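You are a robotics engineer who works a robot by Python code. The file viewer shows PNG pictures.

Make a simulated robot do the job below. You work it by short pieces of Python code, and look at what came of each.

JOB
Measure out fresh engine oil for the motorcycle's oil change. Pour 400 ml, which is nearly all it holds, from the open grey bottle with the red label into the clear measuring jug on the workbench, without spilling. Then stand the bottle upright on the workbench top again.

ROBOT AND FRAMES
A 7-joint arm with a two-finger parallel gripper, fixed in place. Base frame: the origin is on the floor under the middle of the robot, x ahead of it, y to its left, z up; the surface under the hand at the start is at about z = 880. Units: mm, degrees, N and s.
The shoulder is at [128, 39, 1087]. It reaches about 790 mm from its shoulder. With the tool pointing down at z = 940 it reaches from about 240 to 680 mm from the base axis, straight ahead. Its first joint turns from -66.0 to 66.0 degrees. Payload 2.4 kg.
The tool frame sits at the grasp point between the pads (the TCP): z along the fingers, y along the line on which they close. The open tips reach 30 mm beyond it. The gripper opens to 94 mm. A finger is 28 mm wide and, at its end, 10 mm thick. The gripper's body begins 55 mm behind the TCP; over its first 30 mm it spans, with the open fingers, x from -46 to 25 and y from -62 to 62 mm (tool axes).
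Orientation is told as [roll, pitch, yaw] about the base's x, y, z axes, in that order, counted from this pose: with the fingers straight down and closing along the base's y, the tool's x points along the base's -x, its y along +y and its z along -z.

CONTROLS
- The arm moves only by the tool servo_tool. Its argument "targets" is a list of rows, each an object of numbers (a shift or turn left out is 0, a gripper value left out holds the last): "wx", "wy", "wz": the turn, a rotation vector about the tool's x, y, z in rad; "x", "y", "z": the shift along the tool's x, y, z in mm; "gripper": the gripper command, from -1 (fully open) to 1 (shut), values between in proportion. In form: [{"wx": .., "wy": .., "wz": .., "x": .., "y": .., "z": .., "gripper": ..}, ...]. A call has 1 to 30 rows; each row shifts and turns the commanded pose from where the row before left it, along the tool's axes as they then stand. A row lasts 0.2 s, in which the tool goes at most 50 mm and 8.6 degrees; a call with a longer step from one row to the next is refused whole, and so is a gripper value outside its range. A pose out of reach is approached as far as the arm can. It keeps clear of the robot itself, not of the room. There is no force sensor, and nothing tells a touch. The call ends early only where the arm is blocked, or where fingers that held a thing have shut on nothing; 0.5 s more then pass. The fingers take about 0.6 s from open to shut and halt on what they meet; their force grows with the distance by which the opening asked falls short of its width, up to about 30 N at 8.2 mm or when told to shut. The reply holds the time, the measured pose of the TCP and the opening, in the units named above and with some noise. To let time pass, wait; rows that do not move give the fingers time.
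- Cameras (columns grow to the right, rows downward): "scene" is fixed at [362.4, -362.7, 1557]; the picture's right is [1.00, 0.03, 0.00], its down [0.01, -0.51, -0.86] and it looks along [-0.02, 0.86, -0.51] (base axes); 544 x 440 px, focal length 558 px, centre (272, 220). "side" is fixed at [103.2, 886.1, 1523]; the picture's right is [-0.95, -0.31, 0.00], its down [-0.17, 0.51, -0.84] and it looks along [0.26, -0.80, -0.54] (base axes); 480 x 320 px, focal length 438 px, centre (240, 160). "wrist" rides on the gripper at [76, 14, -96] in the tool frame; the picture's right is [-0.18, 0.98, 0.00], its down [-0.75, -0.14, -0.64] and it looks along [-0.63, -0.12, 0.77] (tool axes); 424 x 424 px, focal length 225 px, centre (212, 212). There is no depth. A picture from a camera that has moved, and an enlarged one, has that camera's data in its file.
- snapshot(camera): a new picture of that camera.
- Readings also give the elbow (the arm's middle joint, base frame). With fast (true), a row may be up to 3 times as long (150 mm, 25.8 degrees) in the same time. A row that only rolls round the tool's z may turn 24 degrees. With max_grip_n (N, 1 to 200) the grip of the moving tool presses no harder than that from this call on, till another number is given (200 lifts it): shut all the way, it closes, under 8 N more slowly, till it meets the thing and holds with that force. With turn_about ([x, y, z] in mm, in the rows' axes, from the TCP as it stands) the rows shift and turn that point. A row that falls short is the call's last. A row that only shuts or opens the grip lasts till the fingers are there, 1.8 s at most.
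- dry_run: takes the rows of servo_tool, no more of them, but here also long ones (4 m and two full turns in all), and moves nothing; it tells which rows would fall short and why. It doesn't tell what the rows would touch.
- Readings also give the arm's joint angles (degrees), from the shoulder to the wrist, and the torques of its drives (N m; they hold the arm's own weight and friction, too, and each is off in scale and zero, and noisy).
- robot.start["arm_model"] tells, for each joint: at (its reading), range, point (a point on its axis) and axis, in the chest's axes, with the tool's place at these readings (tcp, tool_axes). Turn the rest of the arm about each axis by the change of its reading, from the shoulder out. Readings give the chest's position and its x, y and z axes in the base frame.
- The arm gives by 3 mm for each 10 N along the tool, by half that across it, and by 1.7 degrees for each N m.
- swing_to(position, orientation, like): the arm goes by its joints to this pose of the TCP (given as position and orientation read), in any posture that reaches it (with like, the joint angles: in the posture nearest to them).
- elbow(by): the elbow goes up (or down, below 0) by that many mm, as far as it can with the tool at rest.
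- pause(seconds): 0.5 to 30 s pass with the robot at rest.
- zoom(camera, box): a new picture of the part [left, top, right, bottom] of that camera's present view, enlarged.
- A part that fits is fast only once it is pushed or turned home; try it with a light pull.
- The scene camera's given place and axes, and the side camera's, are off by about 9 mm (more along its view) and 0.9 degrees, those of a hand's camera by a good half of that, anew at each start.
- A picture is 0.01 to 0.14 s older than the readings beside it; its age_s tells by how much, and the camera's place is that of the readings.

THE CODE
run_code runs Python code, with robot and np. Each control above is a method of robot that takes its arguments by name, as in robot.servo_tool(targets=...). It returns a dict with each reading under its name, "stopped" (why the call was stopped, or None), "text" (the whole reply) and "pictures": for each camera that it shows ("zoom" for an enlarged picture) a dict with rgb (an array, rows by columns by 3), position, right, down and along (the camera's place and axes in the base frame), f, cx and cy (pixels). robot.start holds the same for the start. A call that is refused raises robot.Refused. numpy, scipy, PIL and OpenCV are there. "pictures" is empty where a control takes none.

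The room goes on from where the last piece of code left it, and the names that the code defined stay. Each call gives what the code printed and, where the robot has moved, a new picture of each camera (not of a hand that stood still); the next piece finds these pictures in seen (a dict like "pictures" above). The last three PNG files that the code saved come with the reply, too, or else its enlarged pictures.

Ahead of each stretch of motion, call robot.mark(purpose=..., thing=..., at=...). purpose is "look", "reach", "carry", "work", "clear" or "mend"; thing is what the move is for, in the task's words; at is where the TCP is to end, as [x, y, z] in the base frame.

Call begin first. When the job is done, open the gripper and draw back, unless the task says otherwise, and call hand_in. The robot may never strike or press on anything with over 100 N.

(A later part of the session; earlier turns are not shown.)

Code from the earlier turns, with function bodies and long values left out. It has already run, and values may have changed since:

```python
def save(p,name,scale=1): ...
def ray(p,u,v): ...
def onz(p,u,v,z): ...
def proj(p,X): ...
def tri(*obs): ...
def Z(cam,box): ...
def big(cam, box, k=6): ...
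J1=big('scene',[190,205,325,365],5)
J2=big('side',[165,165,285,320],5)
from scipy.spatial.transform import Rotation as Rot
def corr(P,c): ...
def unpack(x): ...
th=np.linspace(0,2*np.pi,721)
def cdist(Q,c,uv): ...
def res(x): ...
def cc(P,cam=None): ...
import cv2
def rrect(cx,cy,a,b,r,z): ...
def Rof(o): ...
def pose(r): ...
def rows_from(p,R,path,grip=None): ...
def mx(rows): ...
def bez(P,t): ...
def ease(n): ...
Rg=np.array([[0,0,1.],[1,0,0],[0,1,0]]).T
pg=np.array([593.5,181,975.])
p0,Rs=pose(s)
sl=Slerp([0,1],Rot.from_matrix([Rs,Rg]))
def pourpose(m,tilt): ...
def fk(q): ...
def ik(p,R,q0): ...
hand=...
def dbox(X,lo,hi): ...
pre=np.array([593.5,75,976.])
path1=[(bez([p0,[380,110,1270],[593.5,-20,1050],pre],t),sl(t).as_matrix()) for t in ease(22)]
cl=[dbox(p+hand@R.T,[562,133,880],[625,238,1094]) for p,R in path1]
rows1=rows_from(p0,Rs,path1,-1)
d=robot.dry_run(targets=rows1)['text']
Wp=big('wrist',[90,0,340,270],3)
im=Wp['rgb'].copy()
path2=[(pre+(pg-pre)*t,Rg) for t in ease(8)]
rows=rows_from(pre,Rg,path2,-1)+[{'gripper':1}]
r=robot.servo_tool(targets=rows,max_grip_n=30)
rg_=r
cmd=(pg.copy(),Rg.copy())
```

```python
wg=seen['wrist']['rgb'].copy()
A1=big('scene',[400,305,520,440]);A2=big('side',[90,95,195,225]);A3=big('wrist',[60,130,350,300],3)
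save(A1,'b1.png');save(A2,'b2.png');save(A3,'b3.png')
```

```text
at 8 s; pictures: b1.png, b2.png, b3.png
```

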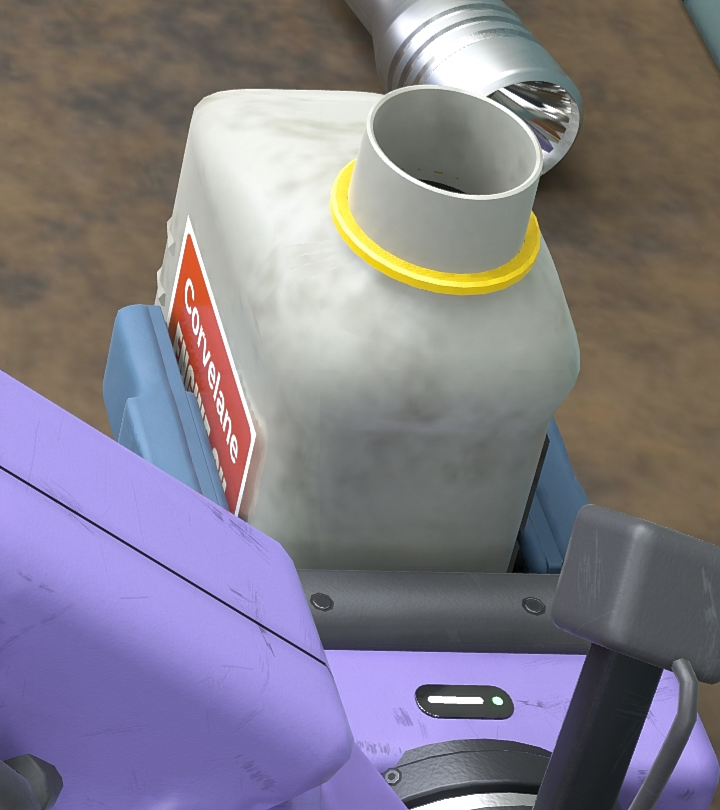

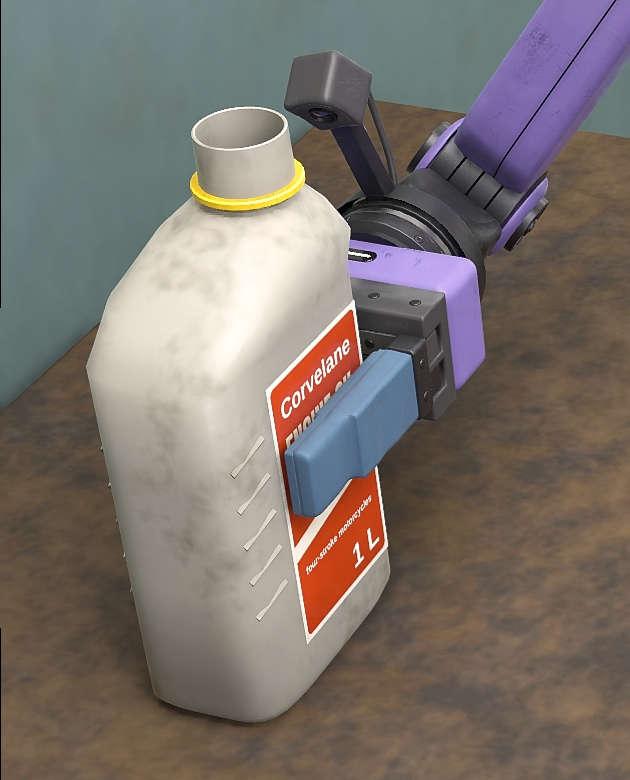

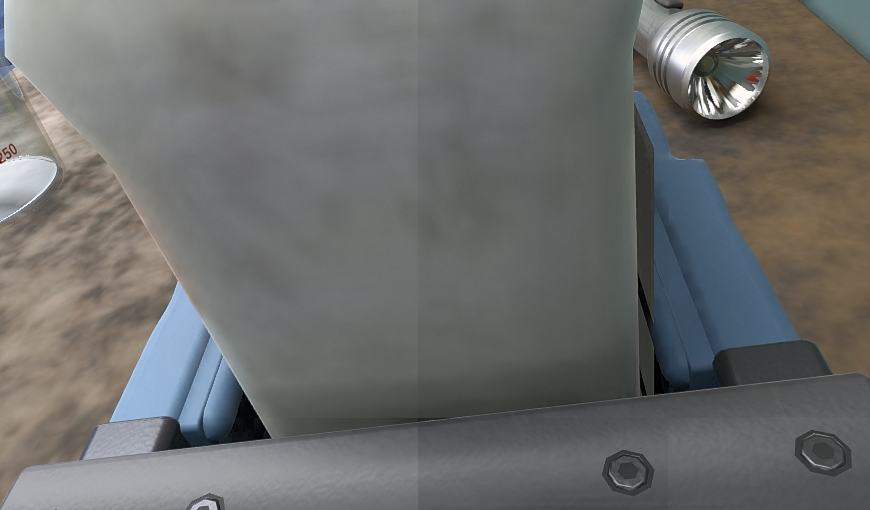

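```python
pm,Rm=pose(rg_)
mo=Rm.T@(np.array([593.8,158.5,1092.7])-pm);print(mo)
bot=np.vstack([rrect(593.8,186,31,53,12,z) for z in np.arange(881,1052,10)]+[rrect(593.8,168,26,36,12,1060)]+[rrect(593.8,158.5,21,21,20.9,1071)]+[rrect(593.8,158.5,17,17,16.9,z) for z in(1082,1093)]+[[[593.8+sx*31,y,z]] for sx in(-1,1) for y in range(145,230,10) for z in range(881,1052,10)])
bot=(bot-pm)@Rm
hand2=np.array([[x,y,z] for x in(-14,14) for y in(-52,52) for z in range(-55,31,10)]+[[x,y,z] for x in(-46,0,25) for y in(-55,0,55) for z in(-55,-80,-110)]+[[x,y,z] for x in(65,100) for y in(-5,35) for z in(-85,-120)]+[[45*np.cos(a),45*np.sin(a),z] for a in np.arange(0,6.28,.4) for z in(-130,-160,-200,-235)])
def dcyl(X,c,rad,zt):return np.hypot(np.maximum(0,np.hypot(X[:,0]-c[0],X[:,1]-c[1])-rad),np.maximum(0,X[:,2]-zt)).min()
def clear(p,R):
    X=p+np.vstack([bot,hand2])@R.T
    return dcyl(X,(287.4,409.2),59.5,1028),dcyl(X,(344,200),9,1008),dcyl(X,(344,200),60,945),dbox(X,[670,360,880],[740,550,925]),X[:,2].min()-881
def Rt(t):return Rot.from_rotvec([0,-np.radians(t),0]).as_matrix()@Rg
pe,Re=pourpose([325,409,1103],55)
path3=[]
for t in ease(28):
    u=np.clip((t-.2)/.8,0,1);tl=55*u**1.5
    path3.append((bez([pg,pg+[0,0,90],[540,400,1045],pe],t),Rt(tl)))
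cl=np.array([clear(*a) for a in path3]);print(cl.T.round())
rows=rows_from(*cmd,path3);print(mx(rows));d=robot.dry_run(targets=rows)['text'];print(d)
if cl[:,:4].min()>14 and 'every row' in d:
    robot.mark(purpose='carry',thing='grey oil bottle to the measuring jug',at=pe.tolist())
    r=robot.servo_tool(targets=rows);print(r['text']);cmd=(pe,Re);print(pe)
```

```text
[116.22  -0.57 -22.61]
[[266. 266. 265. 264. 262. 259. 254. 247. 238. 228. 215. 201. 186. 170. 154. 139. 124. 110.  98.  87.  73.  59.  47.  37.  29.  23.  19.  18.]
 [189. 189. 188. 188. 187. 186. 185. 182. 179. 175. 168. 162. 155. 148. 137. 127. 120. 114. 105.  91.  79.  68.  58.  48.  40.  34.  30.  29.]
 [139. 139. 139. 140. 141. 142. 141. 137. 134. 129. 125. 121. 117. 113. 106. 101.  97.  94.  91.  81.  73.  66.  60.  55.  52.  50.  49.  49.]
 [134. 134. 134. 133. 131. 128. 123. 117. 109. 101.  92.  84.  78.  77.  81.  87.  94. 102. 111. 120. 129. 139. 148. 156. 164. 169. 173. 174.]
 [ -1.   2.   6.  12.  19.  26.  33.  40.  46.  51.  55.  58.  60.  61.  62.  63.  63.  63.  64.  65.  66.  67.  69.  71.  72.  73.  74.  75.]]
(np.float64(21.39147960768582), np.float64(4.039177009999277))
every row is in reach
t: 13.7
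position: [420.1, 431.3, 1037.9]
orientation: [89.9, 35.0, 0.0]
gripper_width: 64.5
joint angles: [-2.4, -35.9, 51.6, 107.4, 126.3, 77.1, -38.2]
joint torques: [-0.06, 0.2, -11.9, -3.7, 0.47, 1.85, -0.1]
elbow: [326.3, 157.0, 1280.9]
joints allow a turn about the tool's z of: [210.0, -130.0]
chest position: [-1.7, -0.2, 1119.9]
chest axes: [[1.0, 0.0, -0.0001], [0.0, 1.0, 0.0], [0.0001, 0.0, 1.0]]
[ 420.53  431.61 1036.81]
at 14 s; pictures: scene, wrist, side
```

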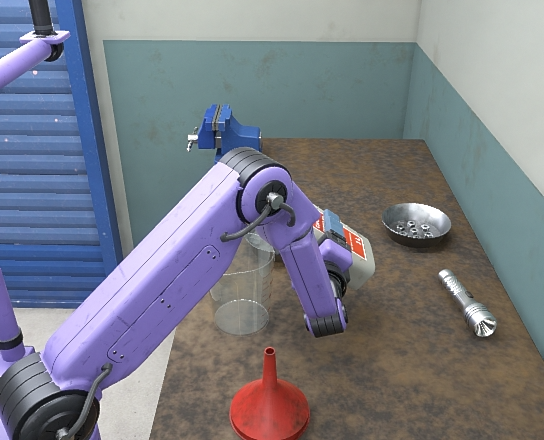

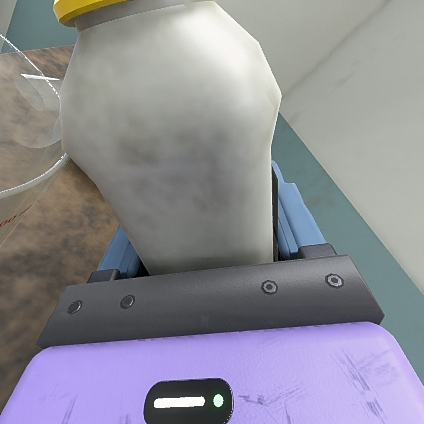

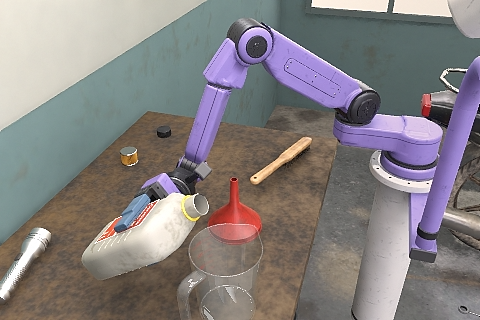

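```python
JC=np.array([287.45,409.35])
def rj(z):return 46.26+(58.37-46.26)*(z-884.9)/(1027.1-884.9)
def oncone(P,u,v,off=0,far=False):
    o,d=ray(P,u,v);t=np.arange(100,1400,.05);X=o+t[:,None]*d
    ins=np.where(np.hypot(*(X[:,:2]-JC).T)<rj(X[:,2])+off)[0]
    return X[ins[-1 if far else 0]] if len(ins) else None
mk={1000:((367,366),(229,359)),875:((365,397),(234,388)),750:((364,427),(236,418)),625:((362,459),(239,448)),500:((361,491),(242,478)),375:((359,524),(244,509))}
for k,(a,b) in mk.items():print(k,tri((cc(J1),*a),(cc(J2),*b))[0],oncone(cc(J1),*a,1))
for k,a in((250,(357,558)),(125,(355,592))):print(k,oncone(cc(J1),*a,1))
def look(r,zs=()):
    A=big('side',[150,170,285,320],5);B=big('scene',[195,245,290,345],6);A['cam']='side';B['cam']='scene'
    p,R=pose(r);m=p+R@mo
    out=[]
    for P in (A,B):
        im=P['rgb'].copy()
        q=proj(cc(P),m);cv2.drawMarker(im,tuple(int(a) for a in q.round()),(0,255,0),cv2.MARKER_CROSS,8)
        for z in zs:
            X=np.stack([JC[0]+(rj(z)-.5)*np.cos(th),JC[1]+(rj(z)-.5)*np.sin(th),z+0*th],1)[::20]
            for q in proj(cc(P),X):cv2.circle(im,tuple(int(a) for a in q.round()),1,(0,255,255),-1)
        out.append(np.pad(im,((0,750-im.shape[0]),(0,0),(0,0))))
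    save(np.hstack(out),'look.png');print('mouth',m)
    return A,B
E1,E2=look(r)
```

```text
1000 [ 329.63  368.4  1003.57] [ 329.14  370.15 1002.08]
875 [328.59 368.64 990.6 ] [328.4  371.02 988.72]
750 [328.1  369.63 977.36] [327.97 372.26 975.27]
625 [327.35 370.14 963.48] [327.21 373.2  960.98]
500 [326.77 370.64 949.32] [326.75 374.6  946.08]
375 [326.16 371.31 934.46] [325.96 375.7  930.72]
250 [325.15 376.83 914.61]
125 [324.31 378.02 898.15]
mouth [ 324.6   408.69 1104.12]
at 14 s; pictures: look.png
```

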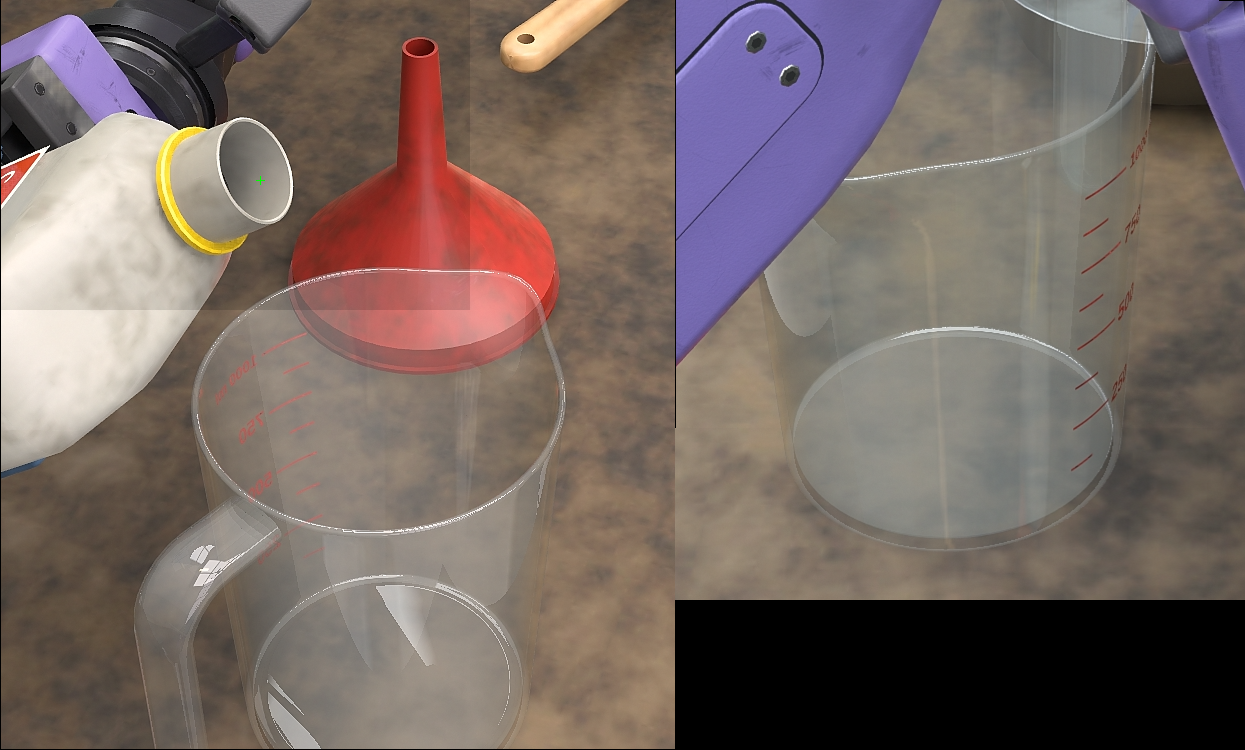

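```python
from scipy.interpolate import PchipInterpolator as PI
mpath=PI([55,65,75,85,95,110,130],np.array([[325,409,1103],[313,409.5,1093],[304,410,1083],[303,410,1075],[303,410,1069],[303,410,1062],[303,410,1058]]))
def pp(t):return pourpose(mpath(t),t)
print(np.array([clear(*pp(t))[:2] for t in range(55,131,5)]).T.round())
def tiltto(ts):
    global cmd,r
    path=[pp(t) for t in ts];r=robot.servo_tool(targets=rows_from(*cmd,path));cmd=path[-1]
    print(r['t'],r['position'],r['orientation'],r['gripper_width'],r['joint torques'],r['stopped'])
v=np.array([.5,1.2,1.8]+[2.2]*6+[1.8,1.4,1.1,.8,.6,.5]+[.4]*15);ts=55+np.cumsum(v);print(ts[-1])
robot.mark(purpose='work',thing='pour 400 ml of oil into the measuring jug',at=pp(105)[0].tolist())
tiltto(ts);look(r);
```

```text
[[18. 16. 14. 12. 12. 11. 12. 13. 14. 15. 17. 18. 17. 17. 16. 17.]
 [29. 30. 31. 32. 35. 39. 43. 48. 52. 57. 62. 66. 71. 76. 81. 86.]]
83.89999999999998
19.9 [417.9, 430.6, 1065.4] [90.0, 6.0, -0.1] 64.5 [0.23, 0.07, -11.82, -3.72, 0.6, 1.9, -0.04] None
mouth [ 302.22  408.19 1076.98]
at 21 s; pictures: scene, wrist, side, look.png
```

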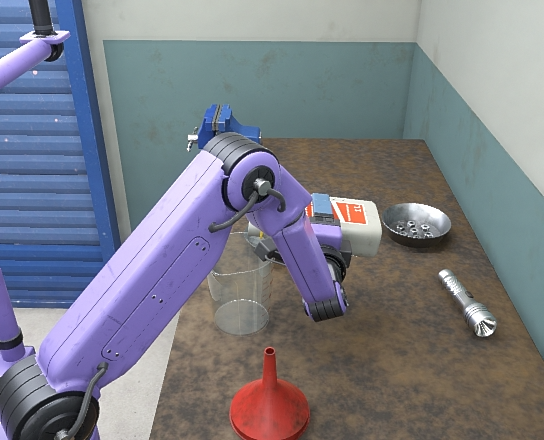

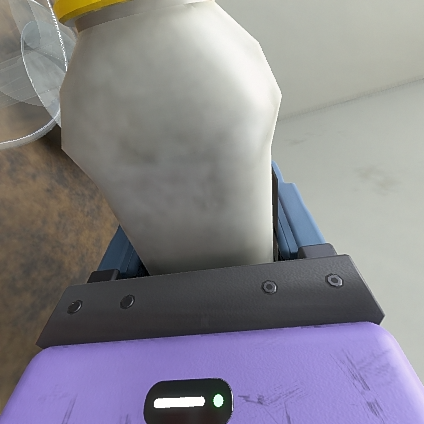

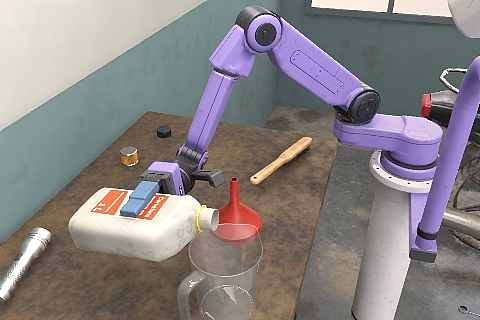

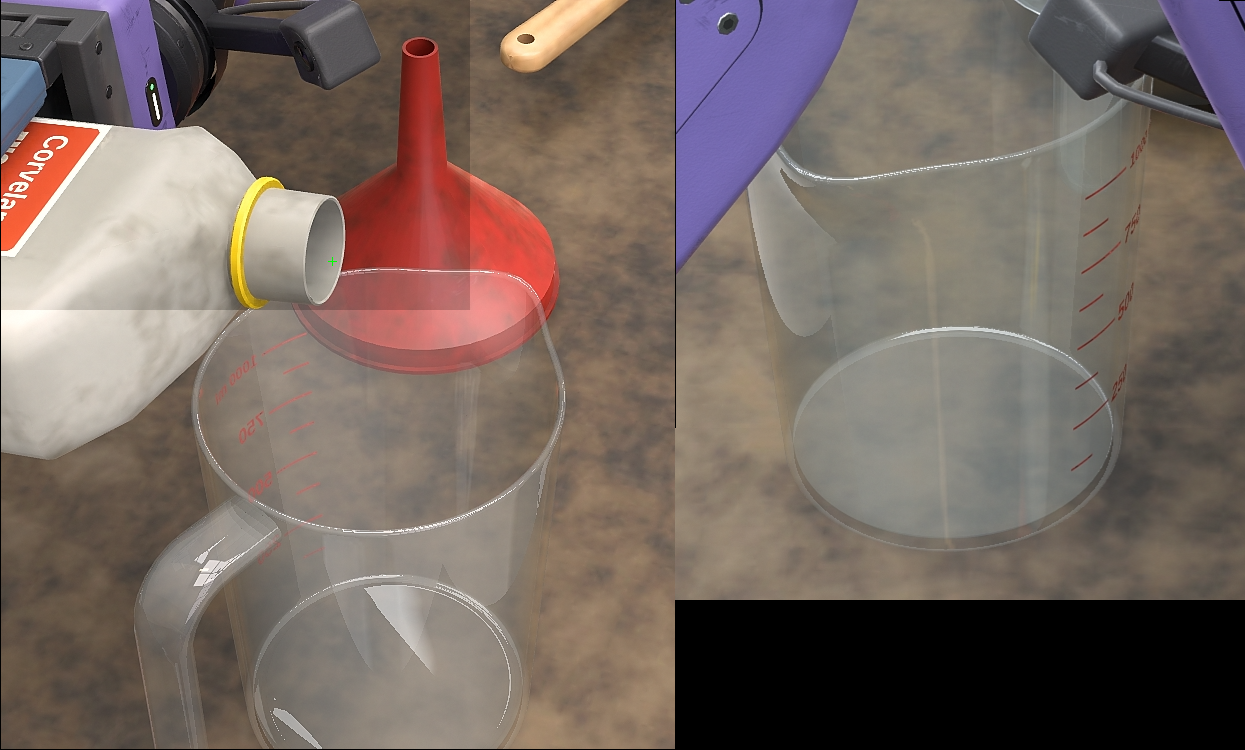

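```python
def look2(zs=(),name='look.png'):
    B=Z('scene',[190,265,290,346]);A=Z('side',[145,195,332,320]);A['cam']='side';B['cam']='scene'
    out=[]
    for P in (A,B):
        k=880/P['rgb'].shape[0]*.8
        im=cv2.resize(P['rgb'],None,fx=k,fy=k,interpolation=cv2.INTER_CUBIC)
        for z in zs:
            X=np.stack([JC[0]+(rj(z))*np.cos(th),JC[1]+(rj(z))*np.sin(th),z+0*th],1)[::20]
            for q in proj(cc(P),X)*k:cv2.circle(im,tuple(int(a) for a in q.round()),1,(0,255,255),-1)
        out.append(im[:704,:760])
    save(np.hstack(out),name);return A,B
tiltto(np.linspace(83.9,91,23)[1:]);L=look2([937.5])
```

```text
25.3 [419.7, 431.7, 1075.1] [90.0, -0.9, -0.1] 64.4 [-0.57, -0.01, -11.3, -3.94, 0.77, 1.76, 0.0] None
at 26 s; pictures: scene, wrist, side, look.png
```

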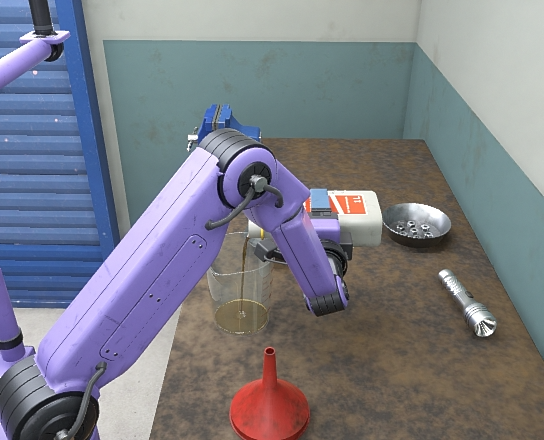

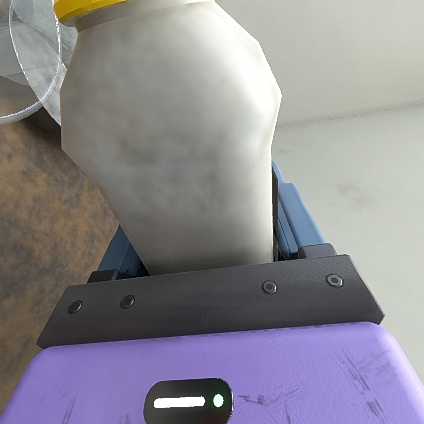

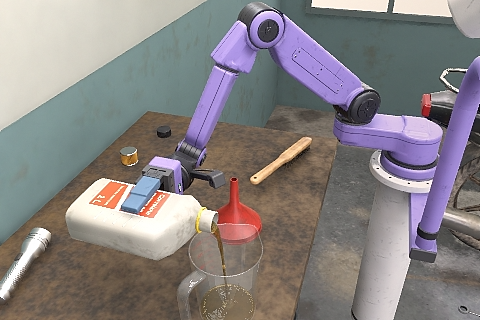

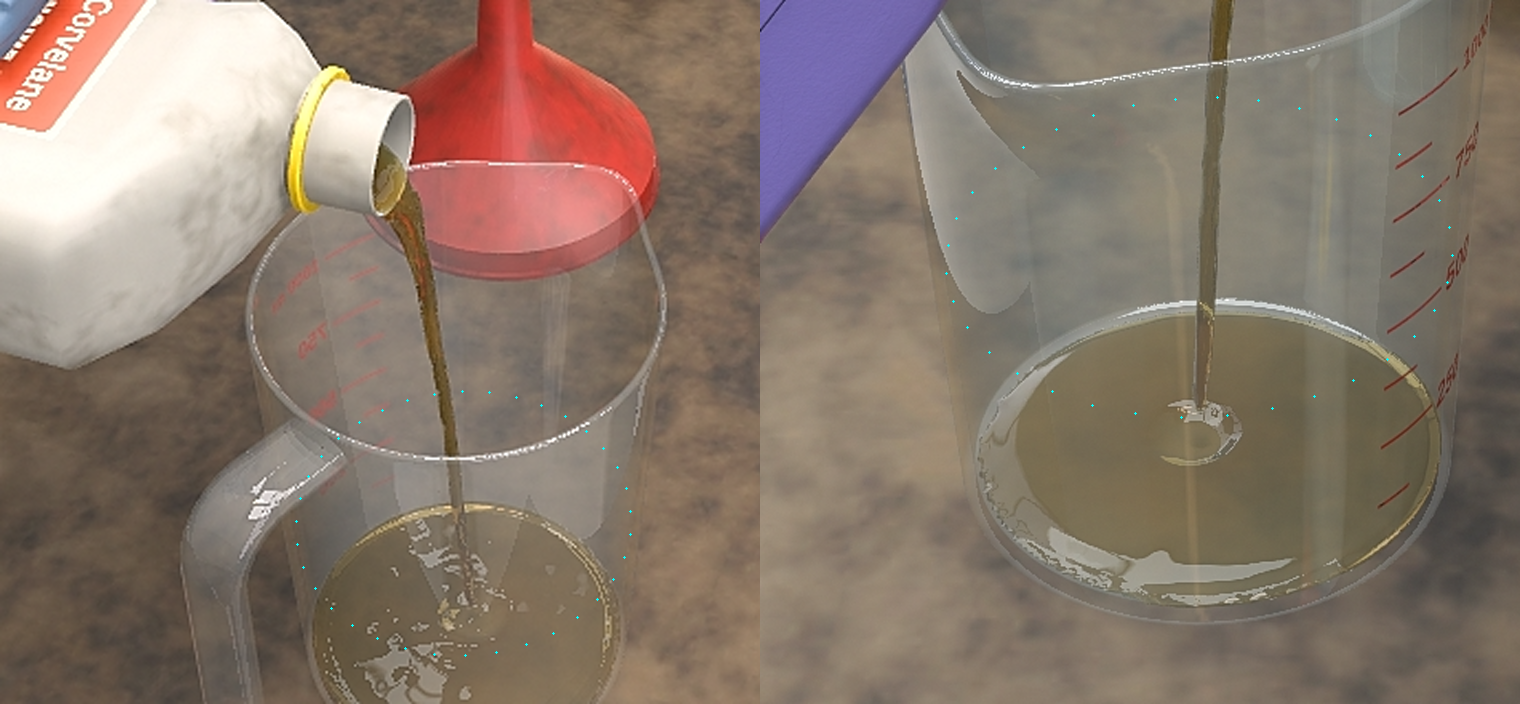

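```python
tiltto(np.linspace(91,96,31)[1:]);L=look2([937.5])
```

```text
34.6 [418.9, 432.0, 1081.4] [90.3, -6.0, -0.1] 64.4 [0.09, -0.04, -10.56, -3.46, 0.58, 1.49, 0.0] None
at 35 s; pictures: scene, wrist, side, look.png
```

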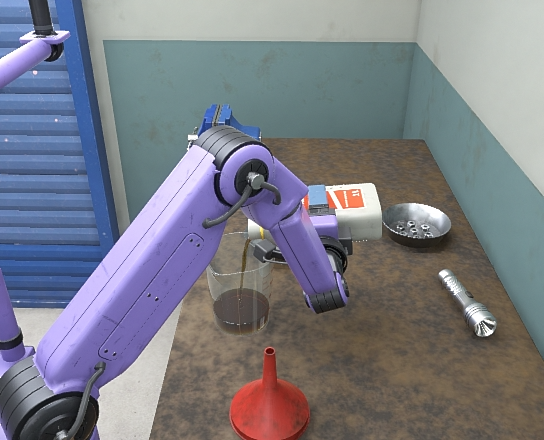

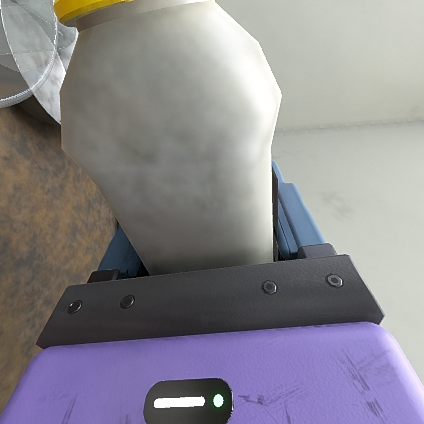

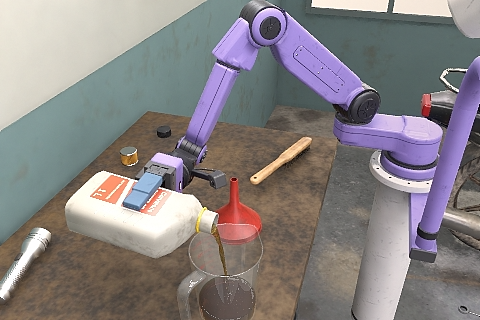

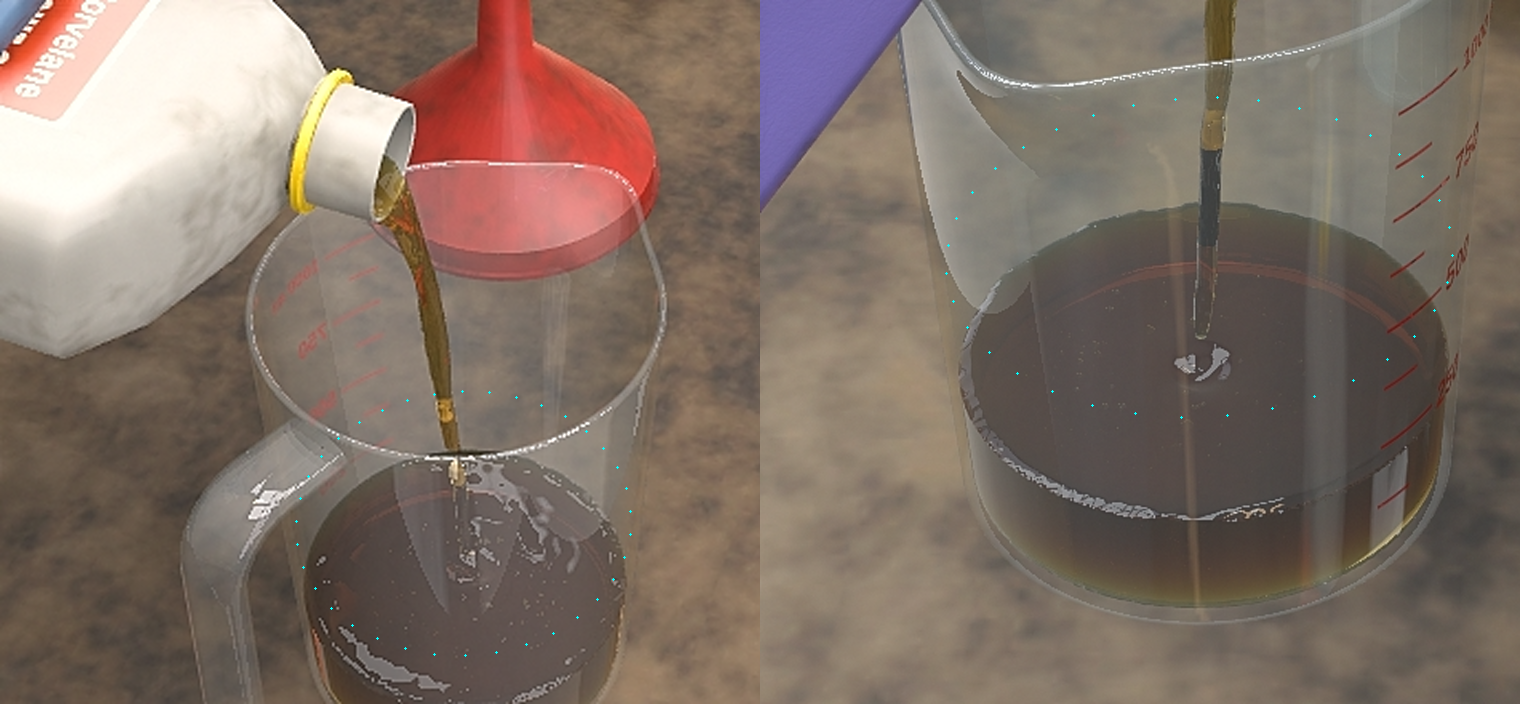

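```python
from scipy.ndimage import map_coordinates as mc
def vol(z):return float(np.interp(z,[884.9,902.4,918.8,934.5,949.3,963.5],[0,125,250,375,500,625]))
def level(P):
    Q=cc(P);g=P['rgb'][:,:,1].astype(float)
    a0=np.arctan2(*(JC-Q['position'][:2])[::-1]);a=a0+np.radians(np.r_[-50:-10:2,10:50:2])
    zs=np.arange(895,960,.25);m=[]
    for z in zs:
        q=proj(Q,np.stack([JC[0]+rj(z)*np.cos(a),JC[1]+rj(z)*np.sin(a),z+0*a],1));m.append(mc(g,[q[:,1],q[:,0]],order=1).mean())
    m=np.array(m);d=m[4:]-m[:-4];z=zs[2+d.argmax()];return z,round(vol(z))
Lp=L
tiltto(np.linspace(96,100,21)[1:]);L=look2([937.5]);print([level(P) for P in Lp],[level(P) for P in L])
```

```text
41.9 [418.3, 431.6, 1086.9] [90.3, -9.9, -0.1] 64.4 [0.07, -0.03, -9.85, -3.14, 0.58, 1.38, 0.02] None
[(np.float64(913.5), 210), (np.float64(911.25), 192)] [(np.float64(928.25), 325), (np.float64(926.75), 313)]
at 42 s; pictures: scene, wrist, side, look.png
```

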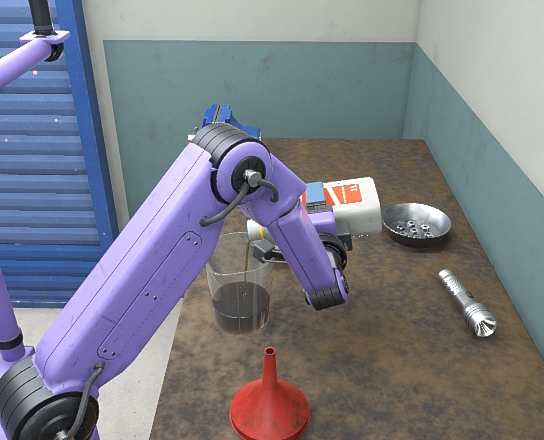

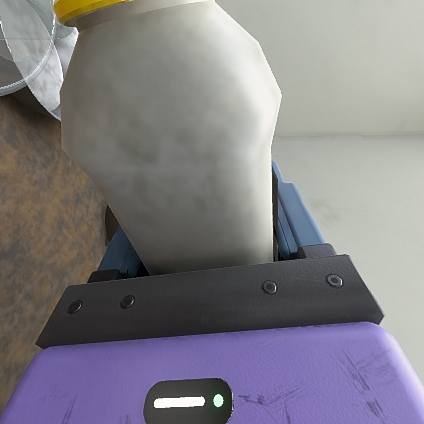

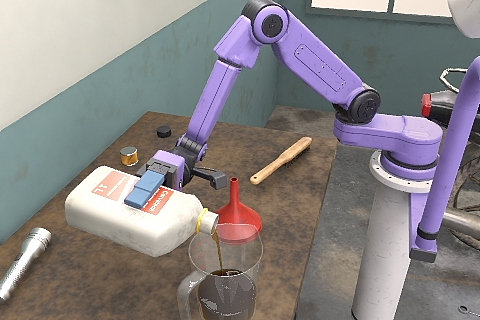

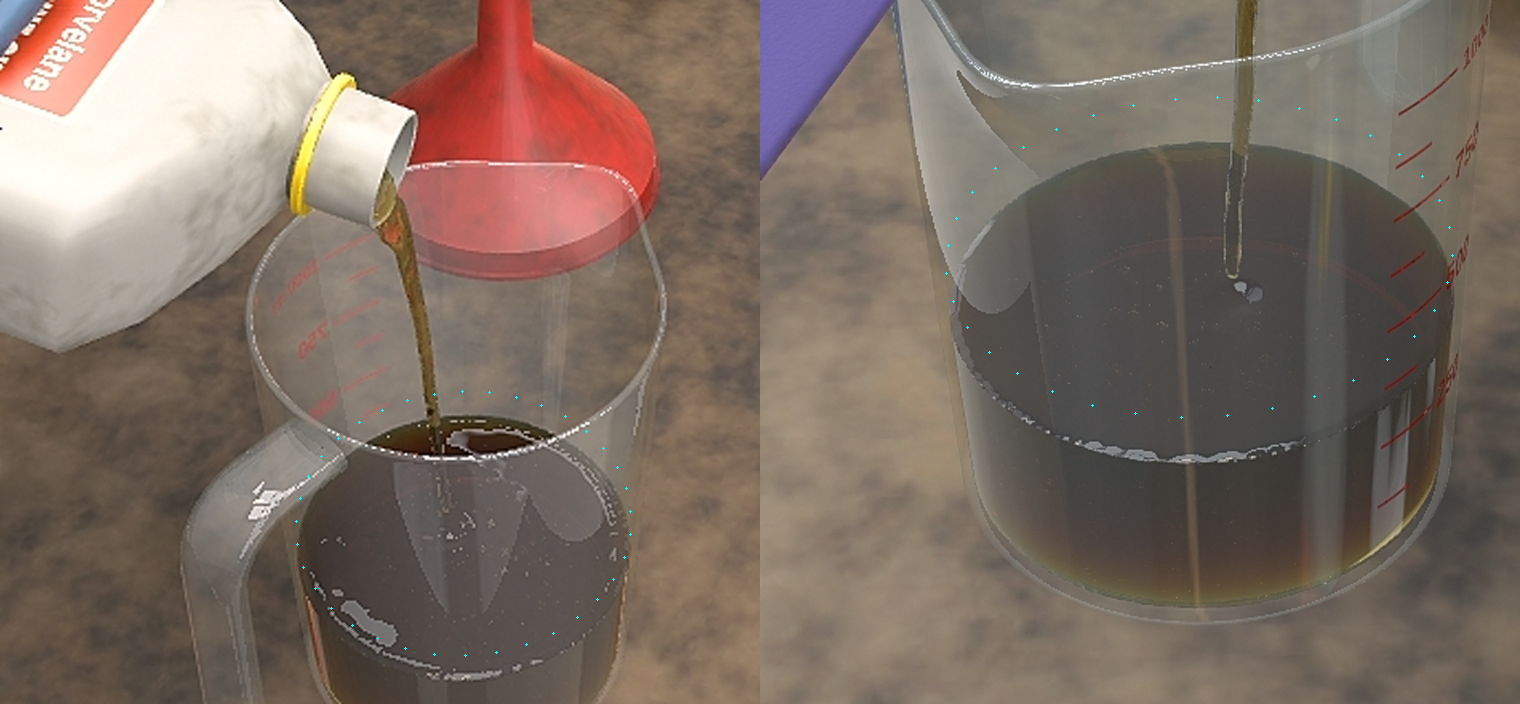

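```python
tiltto(np.linspace(100,106,16)[1:]);L=look2([937.5]);print([level(P) for P in L])
```

```text
48.4 [415.9, 430.8, 1096.1] [90.1, -16.2, 0.0] 64.0 [0.27, 0.31, -9.59, -3.37, 0.45, 1.3, 0.02] None
[(np.float64(935.5), 383), (np.float64(934.25), 373)]
at 49 s; pictures: scene, wrist, side, look.png
```

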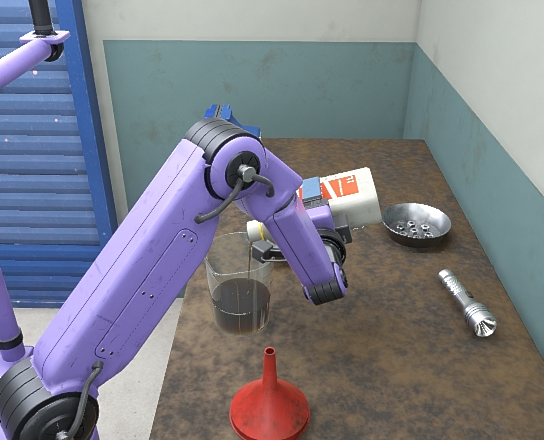

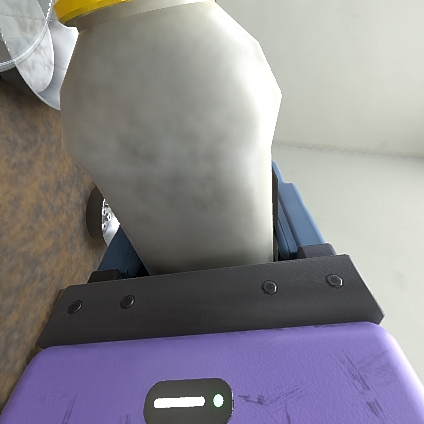

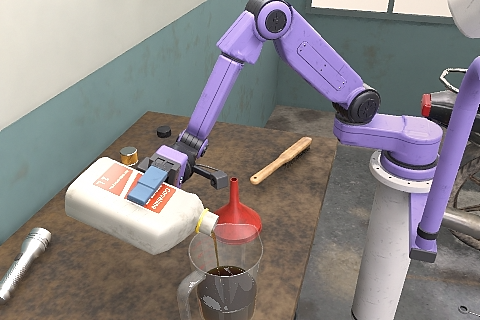

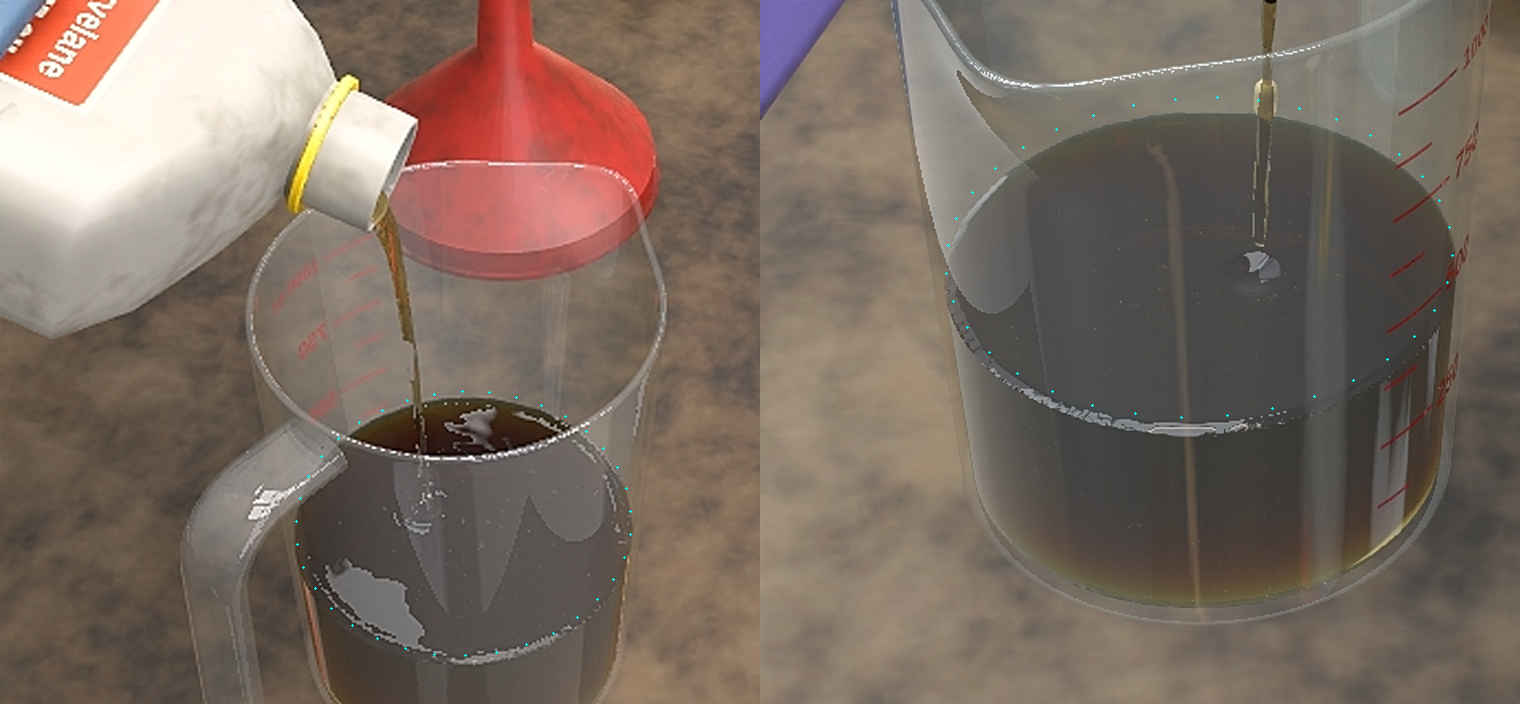

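```python
def meas():
    B=Z('scene',[190,265,290,346]);A=Z('side',[145,195,332,320]);A['cam']='side';B['cam']='scene'
    a,b=level(A),level(B);print(a,b);return (a[1]+b[1])/2
tl=106;v=meas()
while v<393 and tl<122:
    tiltto(np.linspace(tl,tl+4,9)[1:]);tl+=4;v=meas()
print(tl);L=look2([937.5]);print([level(P) for P in L])
```

```text
(np.float64(937.75), 402) (np.float64(936.5), 392)
106
[(np.float64(937.75), 402), (np.float64(936.5), 392)]
at 52 s; pictures: look.png
```

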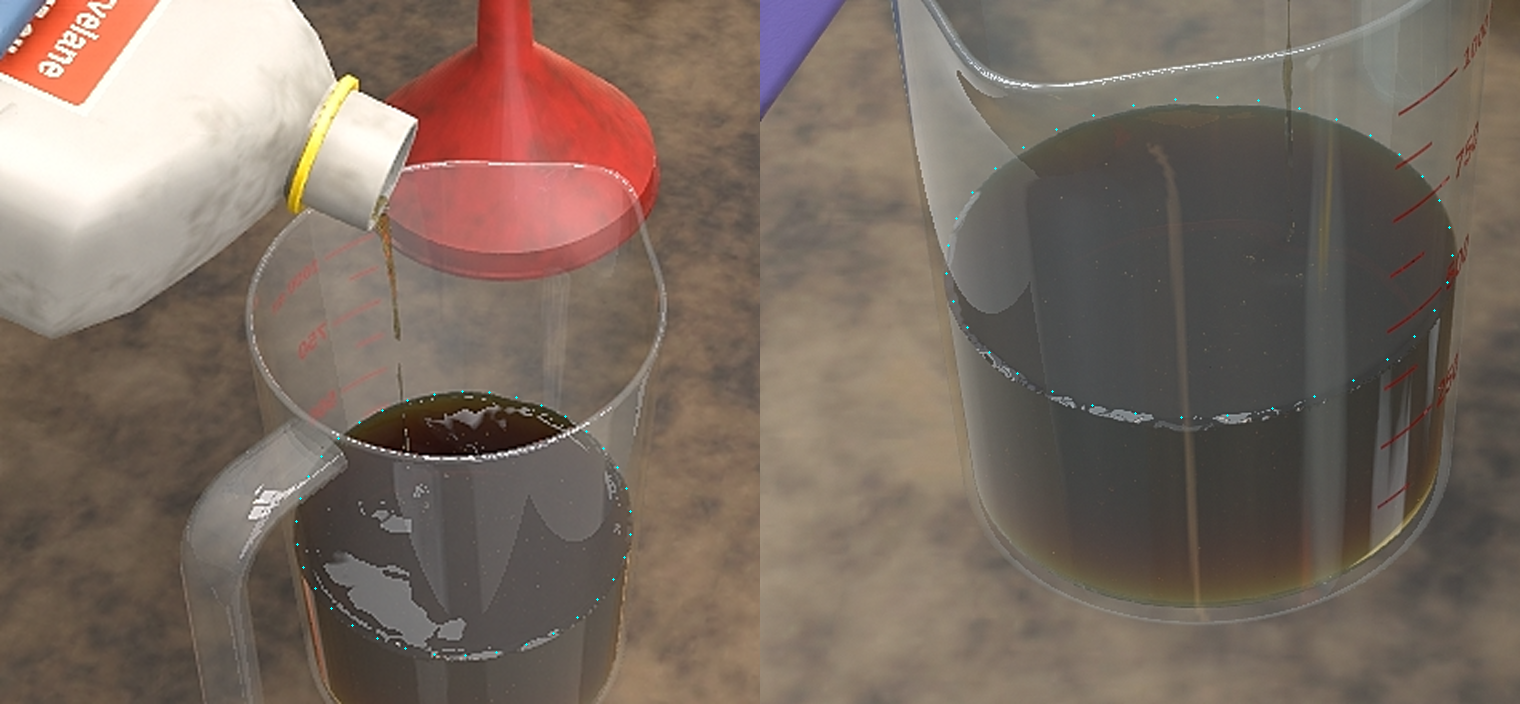

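```python
v=meas()
if v<403:
    tiltto(np.linspace(tl,tl+2,6)[1:]);tl+=2
L=look2([937.5]);print(tl,[level(P) for P in L])
```

```text
(np.float64(938.5), 409) (np.float64(936.5), 392)
55.7 [414.1, 432.2, 1098.2] [90.1, -17.9, -0.1] 64.0 [0.31, -0.02, -9.49, -2.87, 0.57, 1.24, 0.0] None
108 [(np.float64(938.75), 411), (np.float64(936.5), 392)]
at 56 s; pictures: scene, wrist, side, look.png
```

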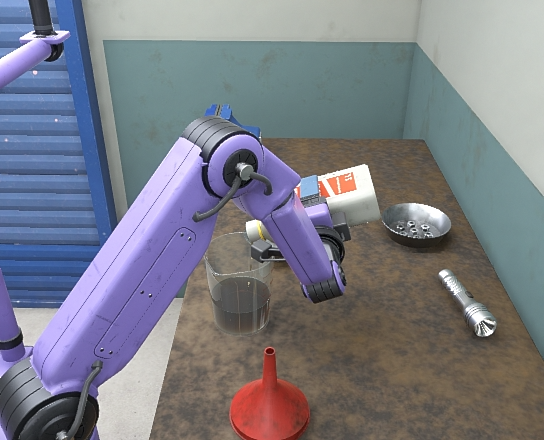

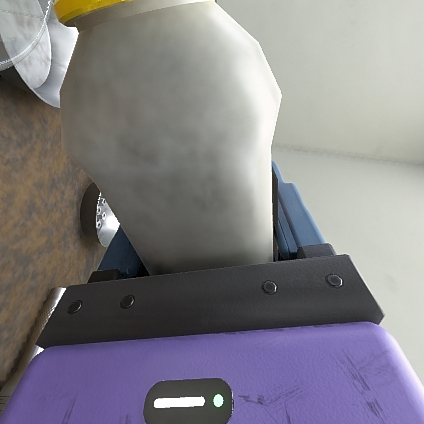

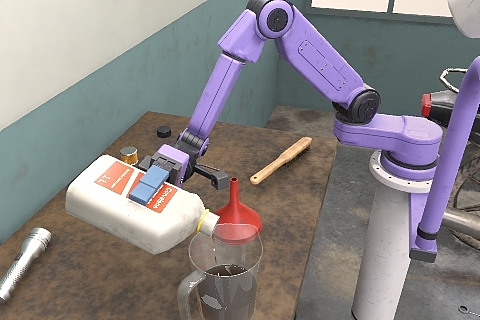

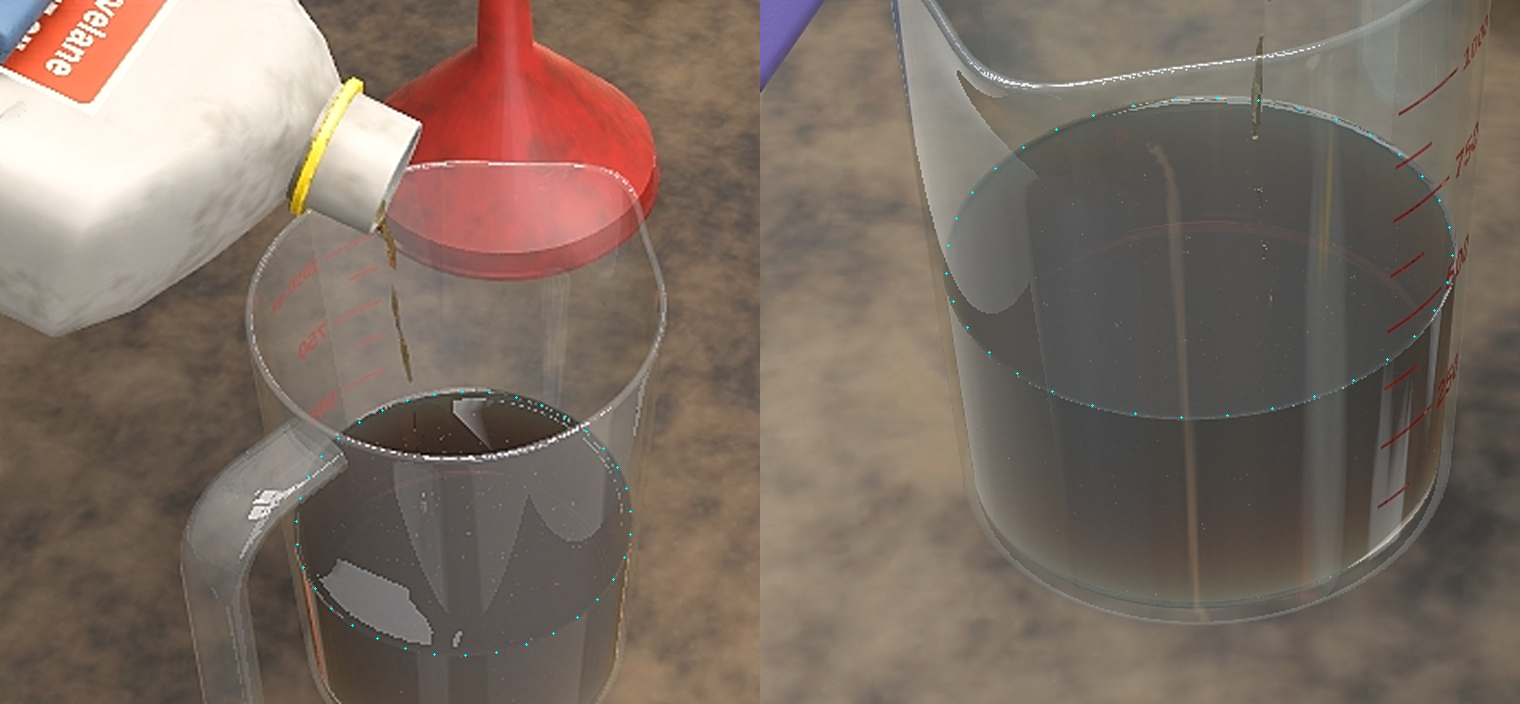

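```python
robot.mark(purpose='work',thing='end the pour over the measuring jug',at=pp(65)[0].tolist())
tiltto(108+(65-108)*ease(16));L=look2([937.5]);print([level(P) for P in L])
```

```text
59.5 [419.9, 431.4, 1045.1] [90.1, 24.8, -0.1] 64.0 [-0.09, 0.22, -9.56, -2.82, 0.34, 1.27, 0.01] None
[(np.float64(939.0), 413), (np.float64(937.25), 398)]
at 60 s; pictures: scene, wrist, side, look.png
```

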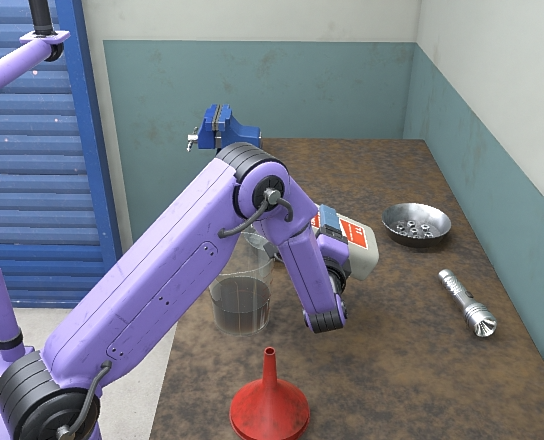

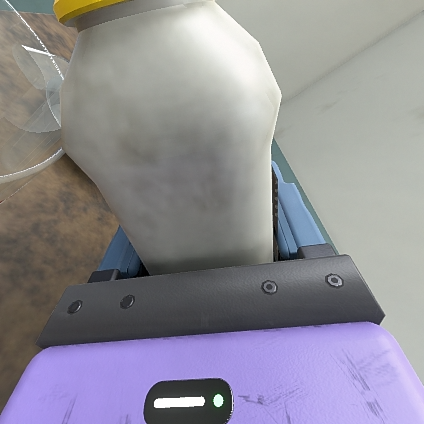

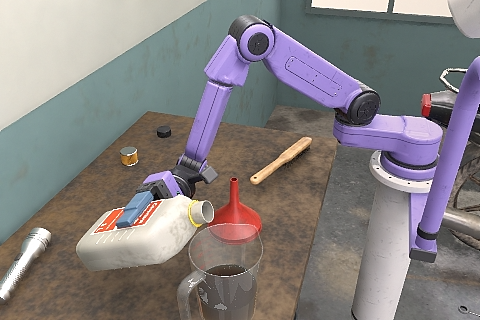

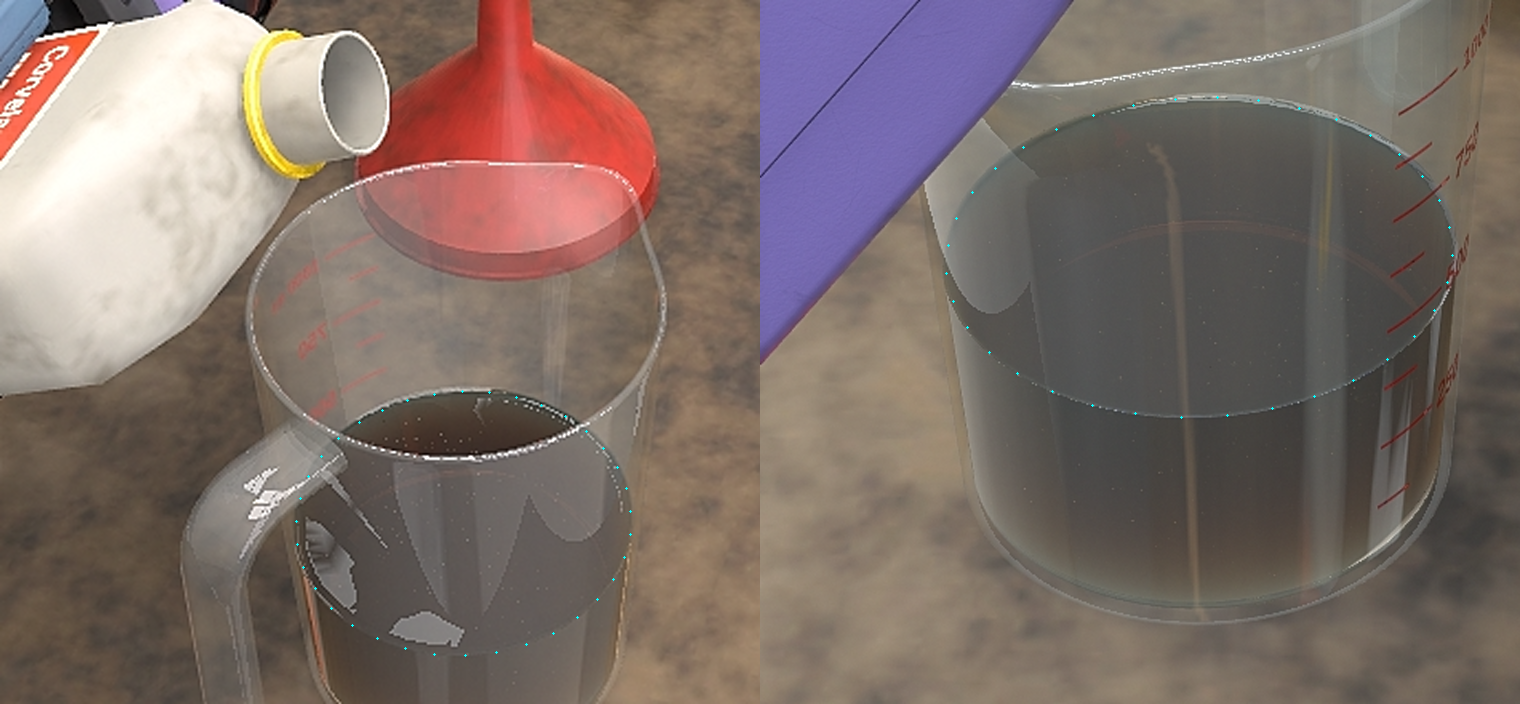

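```python
pd=pg+[0,0,-0.5]
path4=[]
for t in ease(24):
    u=np.clip((0.8-t)/.8,0,1)
    path4.append((bez([cmd[0],[540,400,1045],pg+[0,0,80],pd],t),Rt(65*u**1.5)))
cl=np.array([clear(*a) for a in path4]);print(cl.T.round())
rows=rows_from(*cmd,path4);print(mx(rows));d=robot.dry_run(targets=rows)['text'];print(d)
if cl[:,:4].min()>12 and 'every row' in d:
    robot.mark(purpose='carry',thing='grey oil bottle upright onto the workbench',at=pd.tolist())
    r=robot.servo_tool(targets=rows);print(r['text']);cmd=(pd,Rg)
    A4=big('side',[90,95,195,225]);save(np.hstack([A2['rgb'],A4['rgb']]),'b2.png')
```

```text
[[ 16.  19.  26.  37.  50.  65.  83. 102. 117. 133. 151. 170. 188. 205. 221. 235. 246. 254. 259. 263. 265. 266. 266. 266.]
 [ 33.  38.  45.  55.  67.  78.  92. 108. 115. 122. 133. 146. 156. 163. 171. 178. 182. 185. 186. 188. 188. 188. 189. 189.]
 [ 56.  57.  59.  63.  69.  76.  85.  95.  99. 102. 106. 113. 118. 122. 126. 131. 136. 140. 141. 140. 140. 139. 139. 138.]
 [182. 176. 168. 158. 146. 133. 120. 108.  97.  87.  79.  74.  76.  84.  95. 106. 116. 123. 128. 131. 133. 134. 134. 134.]
 [ 93.  91.  88.  84.  79.  75.  71.  68.  65.  62.  60.  58.  56.  52.  48.  43.  37.  29.  21.  14.   7.   2.  -1.  -2.]]
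(np.float64(25.039508689999675), np.float64(5.5720184185977075))
every row is in reach
t: 66.4
position: [594.6, 179.9, 976.7]
orientation: [158.4, 89.8, 68.4]
gripper_width: 64.0
joint angles: [10.8, -11.7, 73.1, 71.6, 90.8, 89.7, 35.3]
joint torques: [-0.4, 0.34, -7.96, -2.2, 0.02, -0.12, -0.14]
elbow: [420.3, -21.1, 1181.2]
joints allow a turn about the tool's z of: [130.0, -210.0]
chest position: [-1.9, -0.3, 1119.9]
chest axes: [[1.0, 0.0, 0.0001], [0.0, 1.0, 0.0], [-0.0001, 0.0, 1.0]]
at 67 s; pictures: scene, wrist, side, b2.png
```

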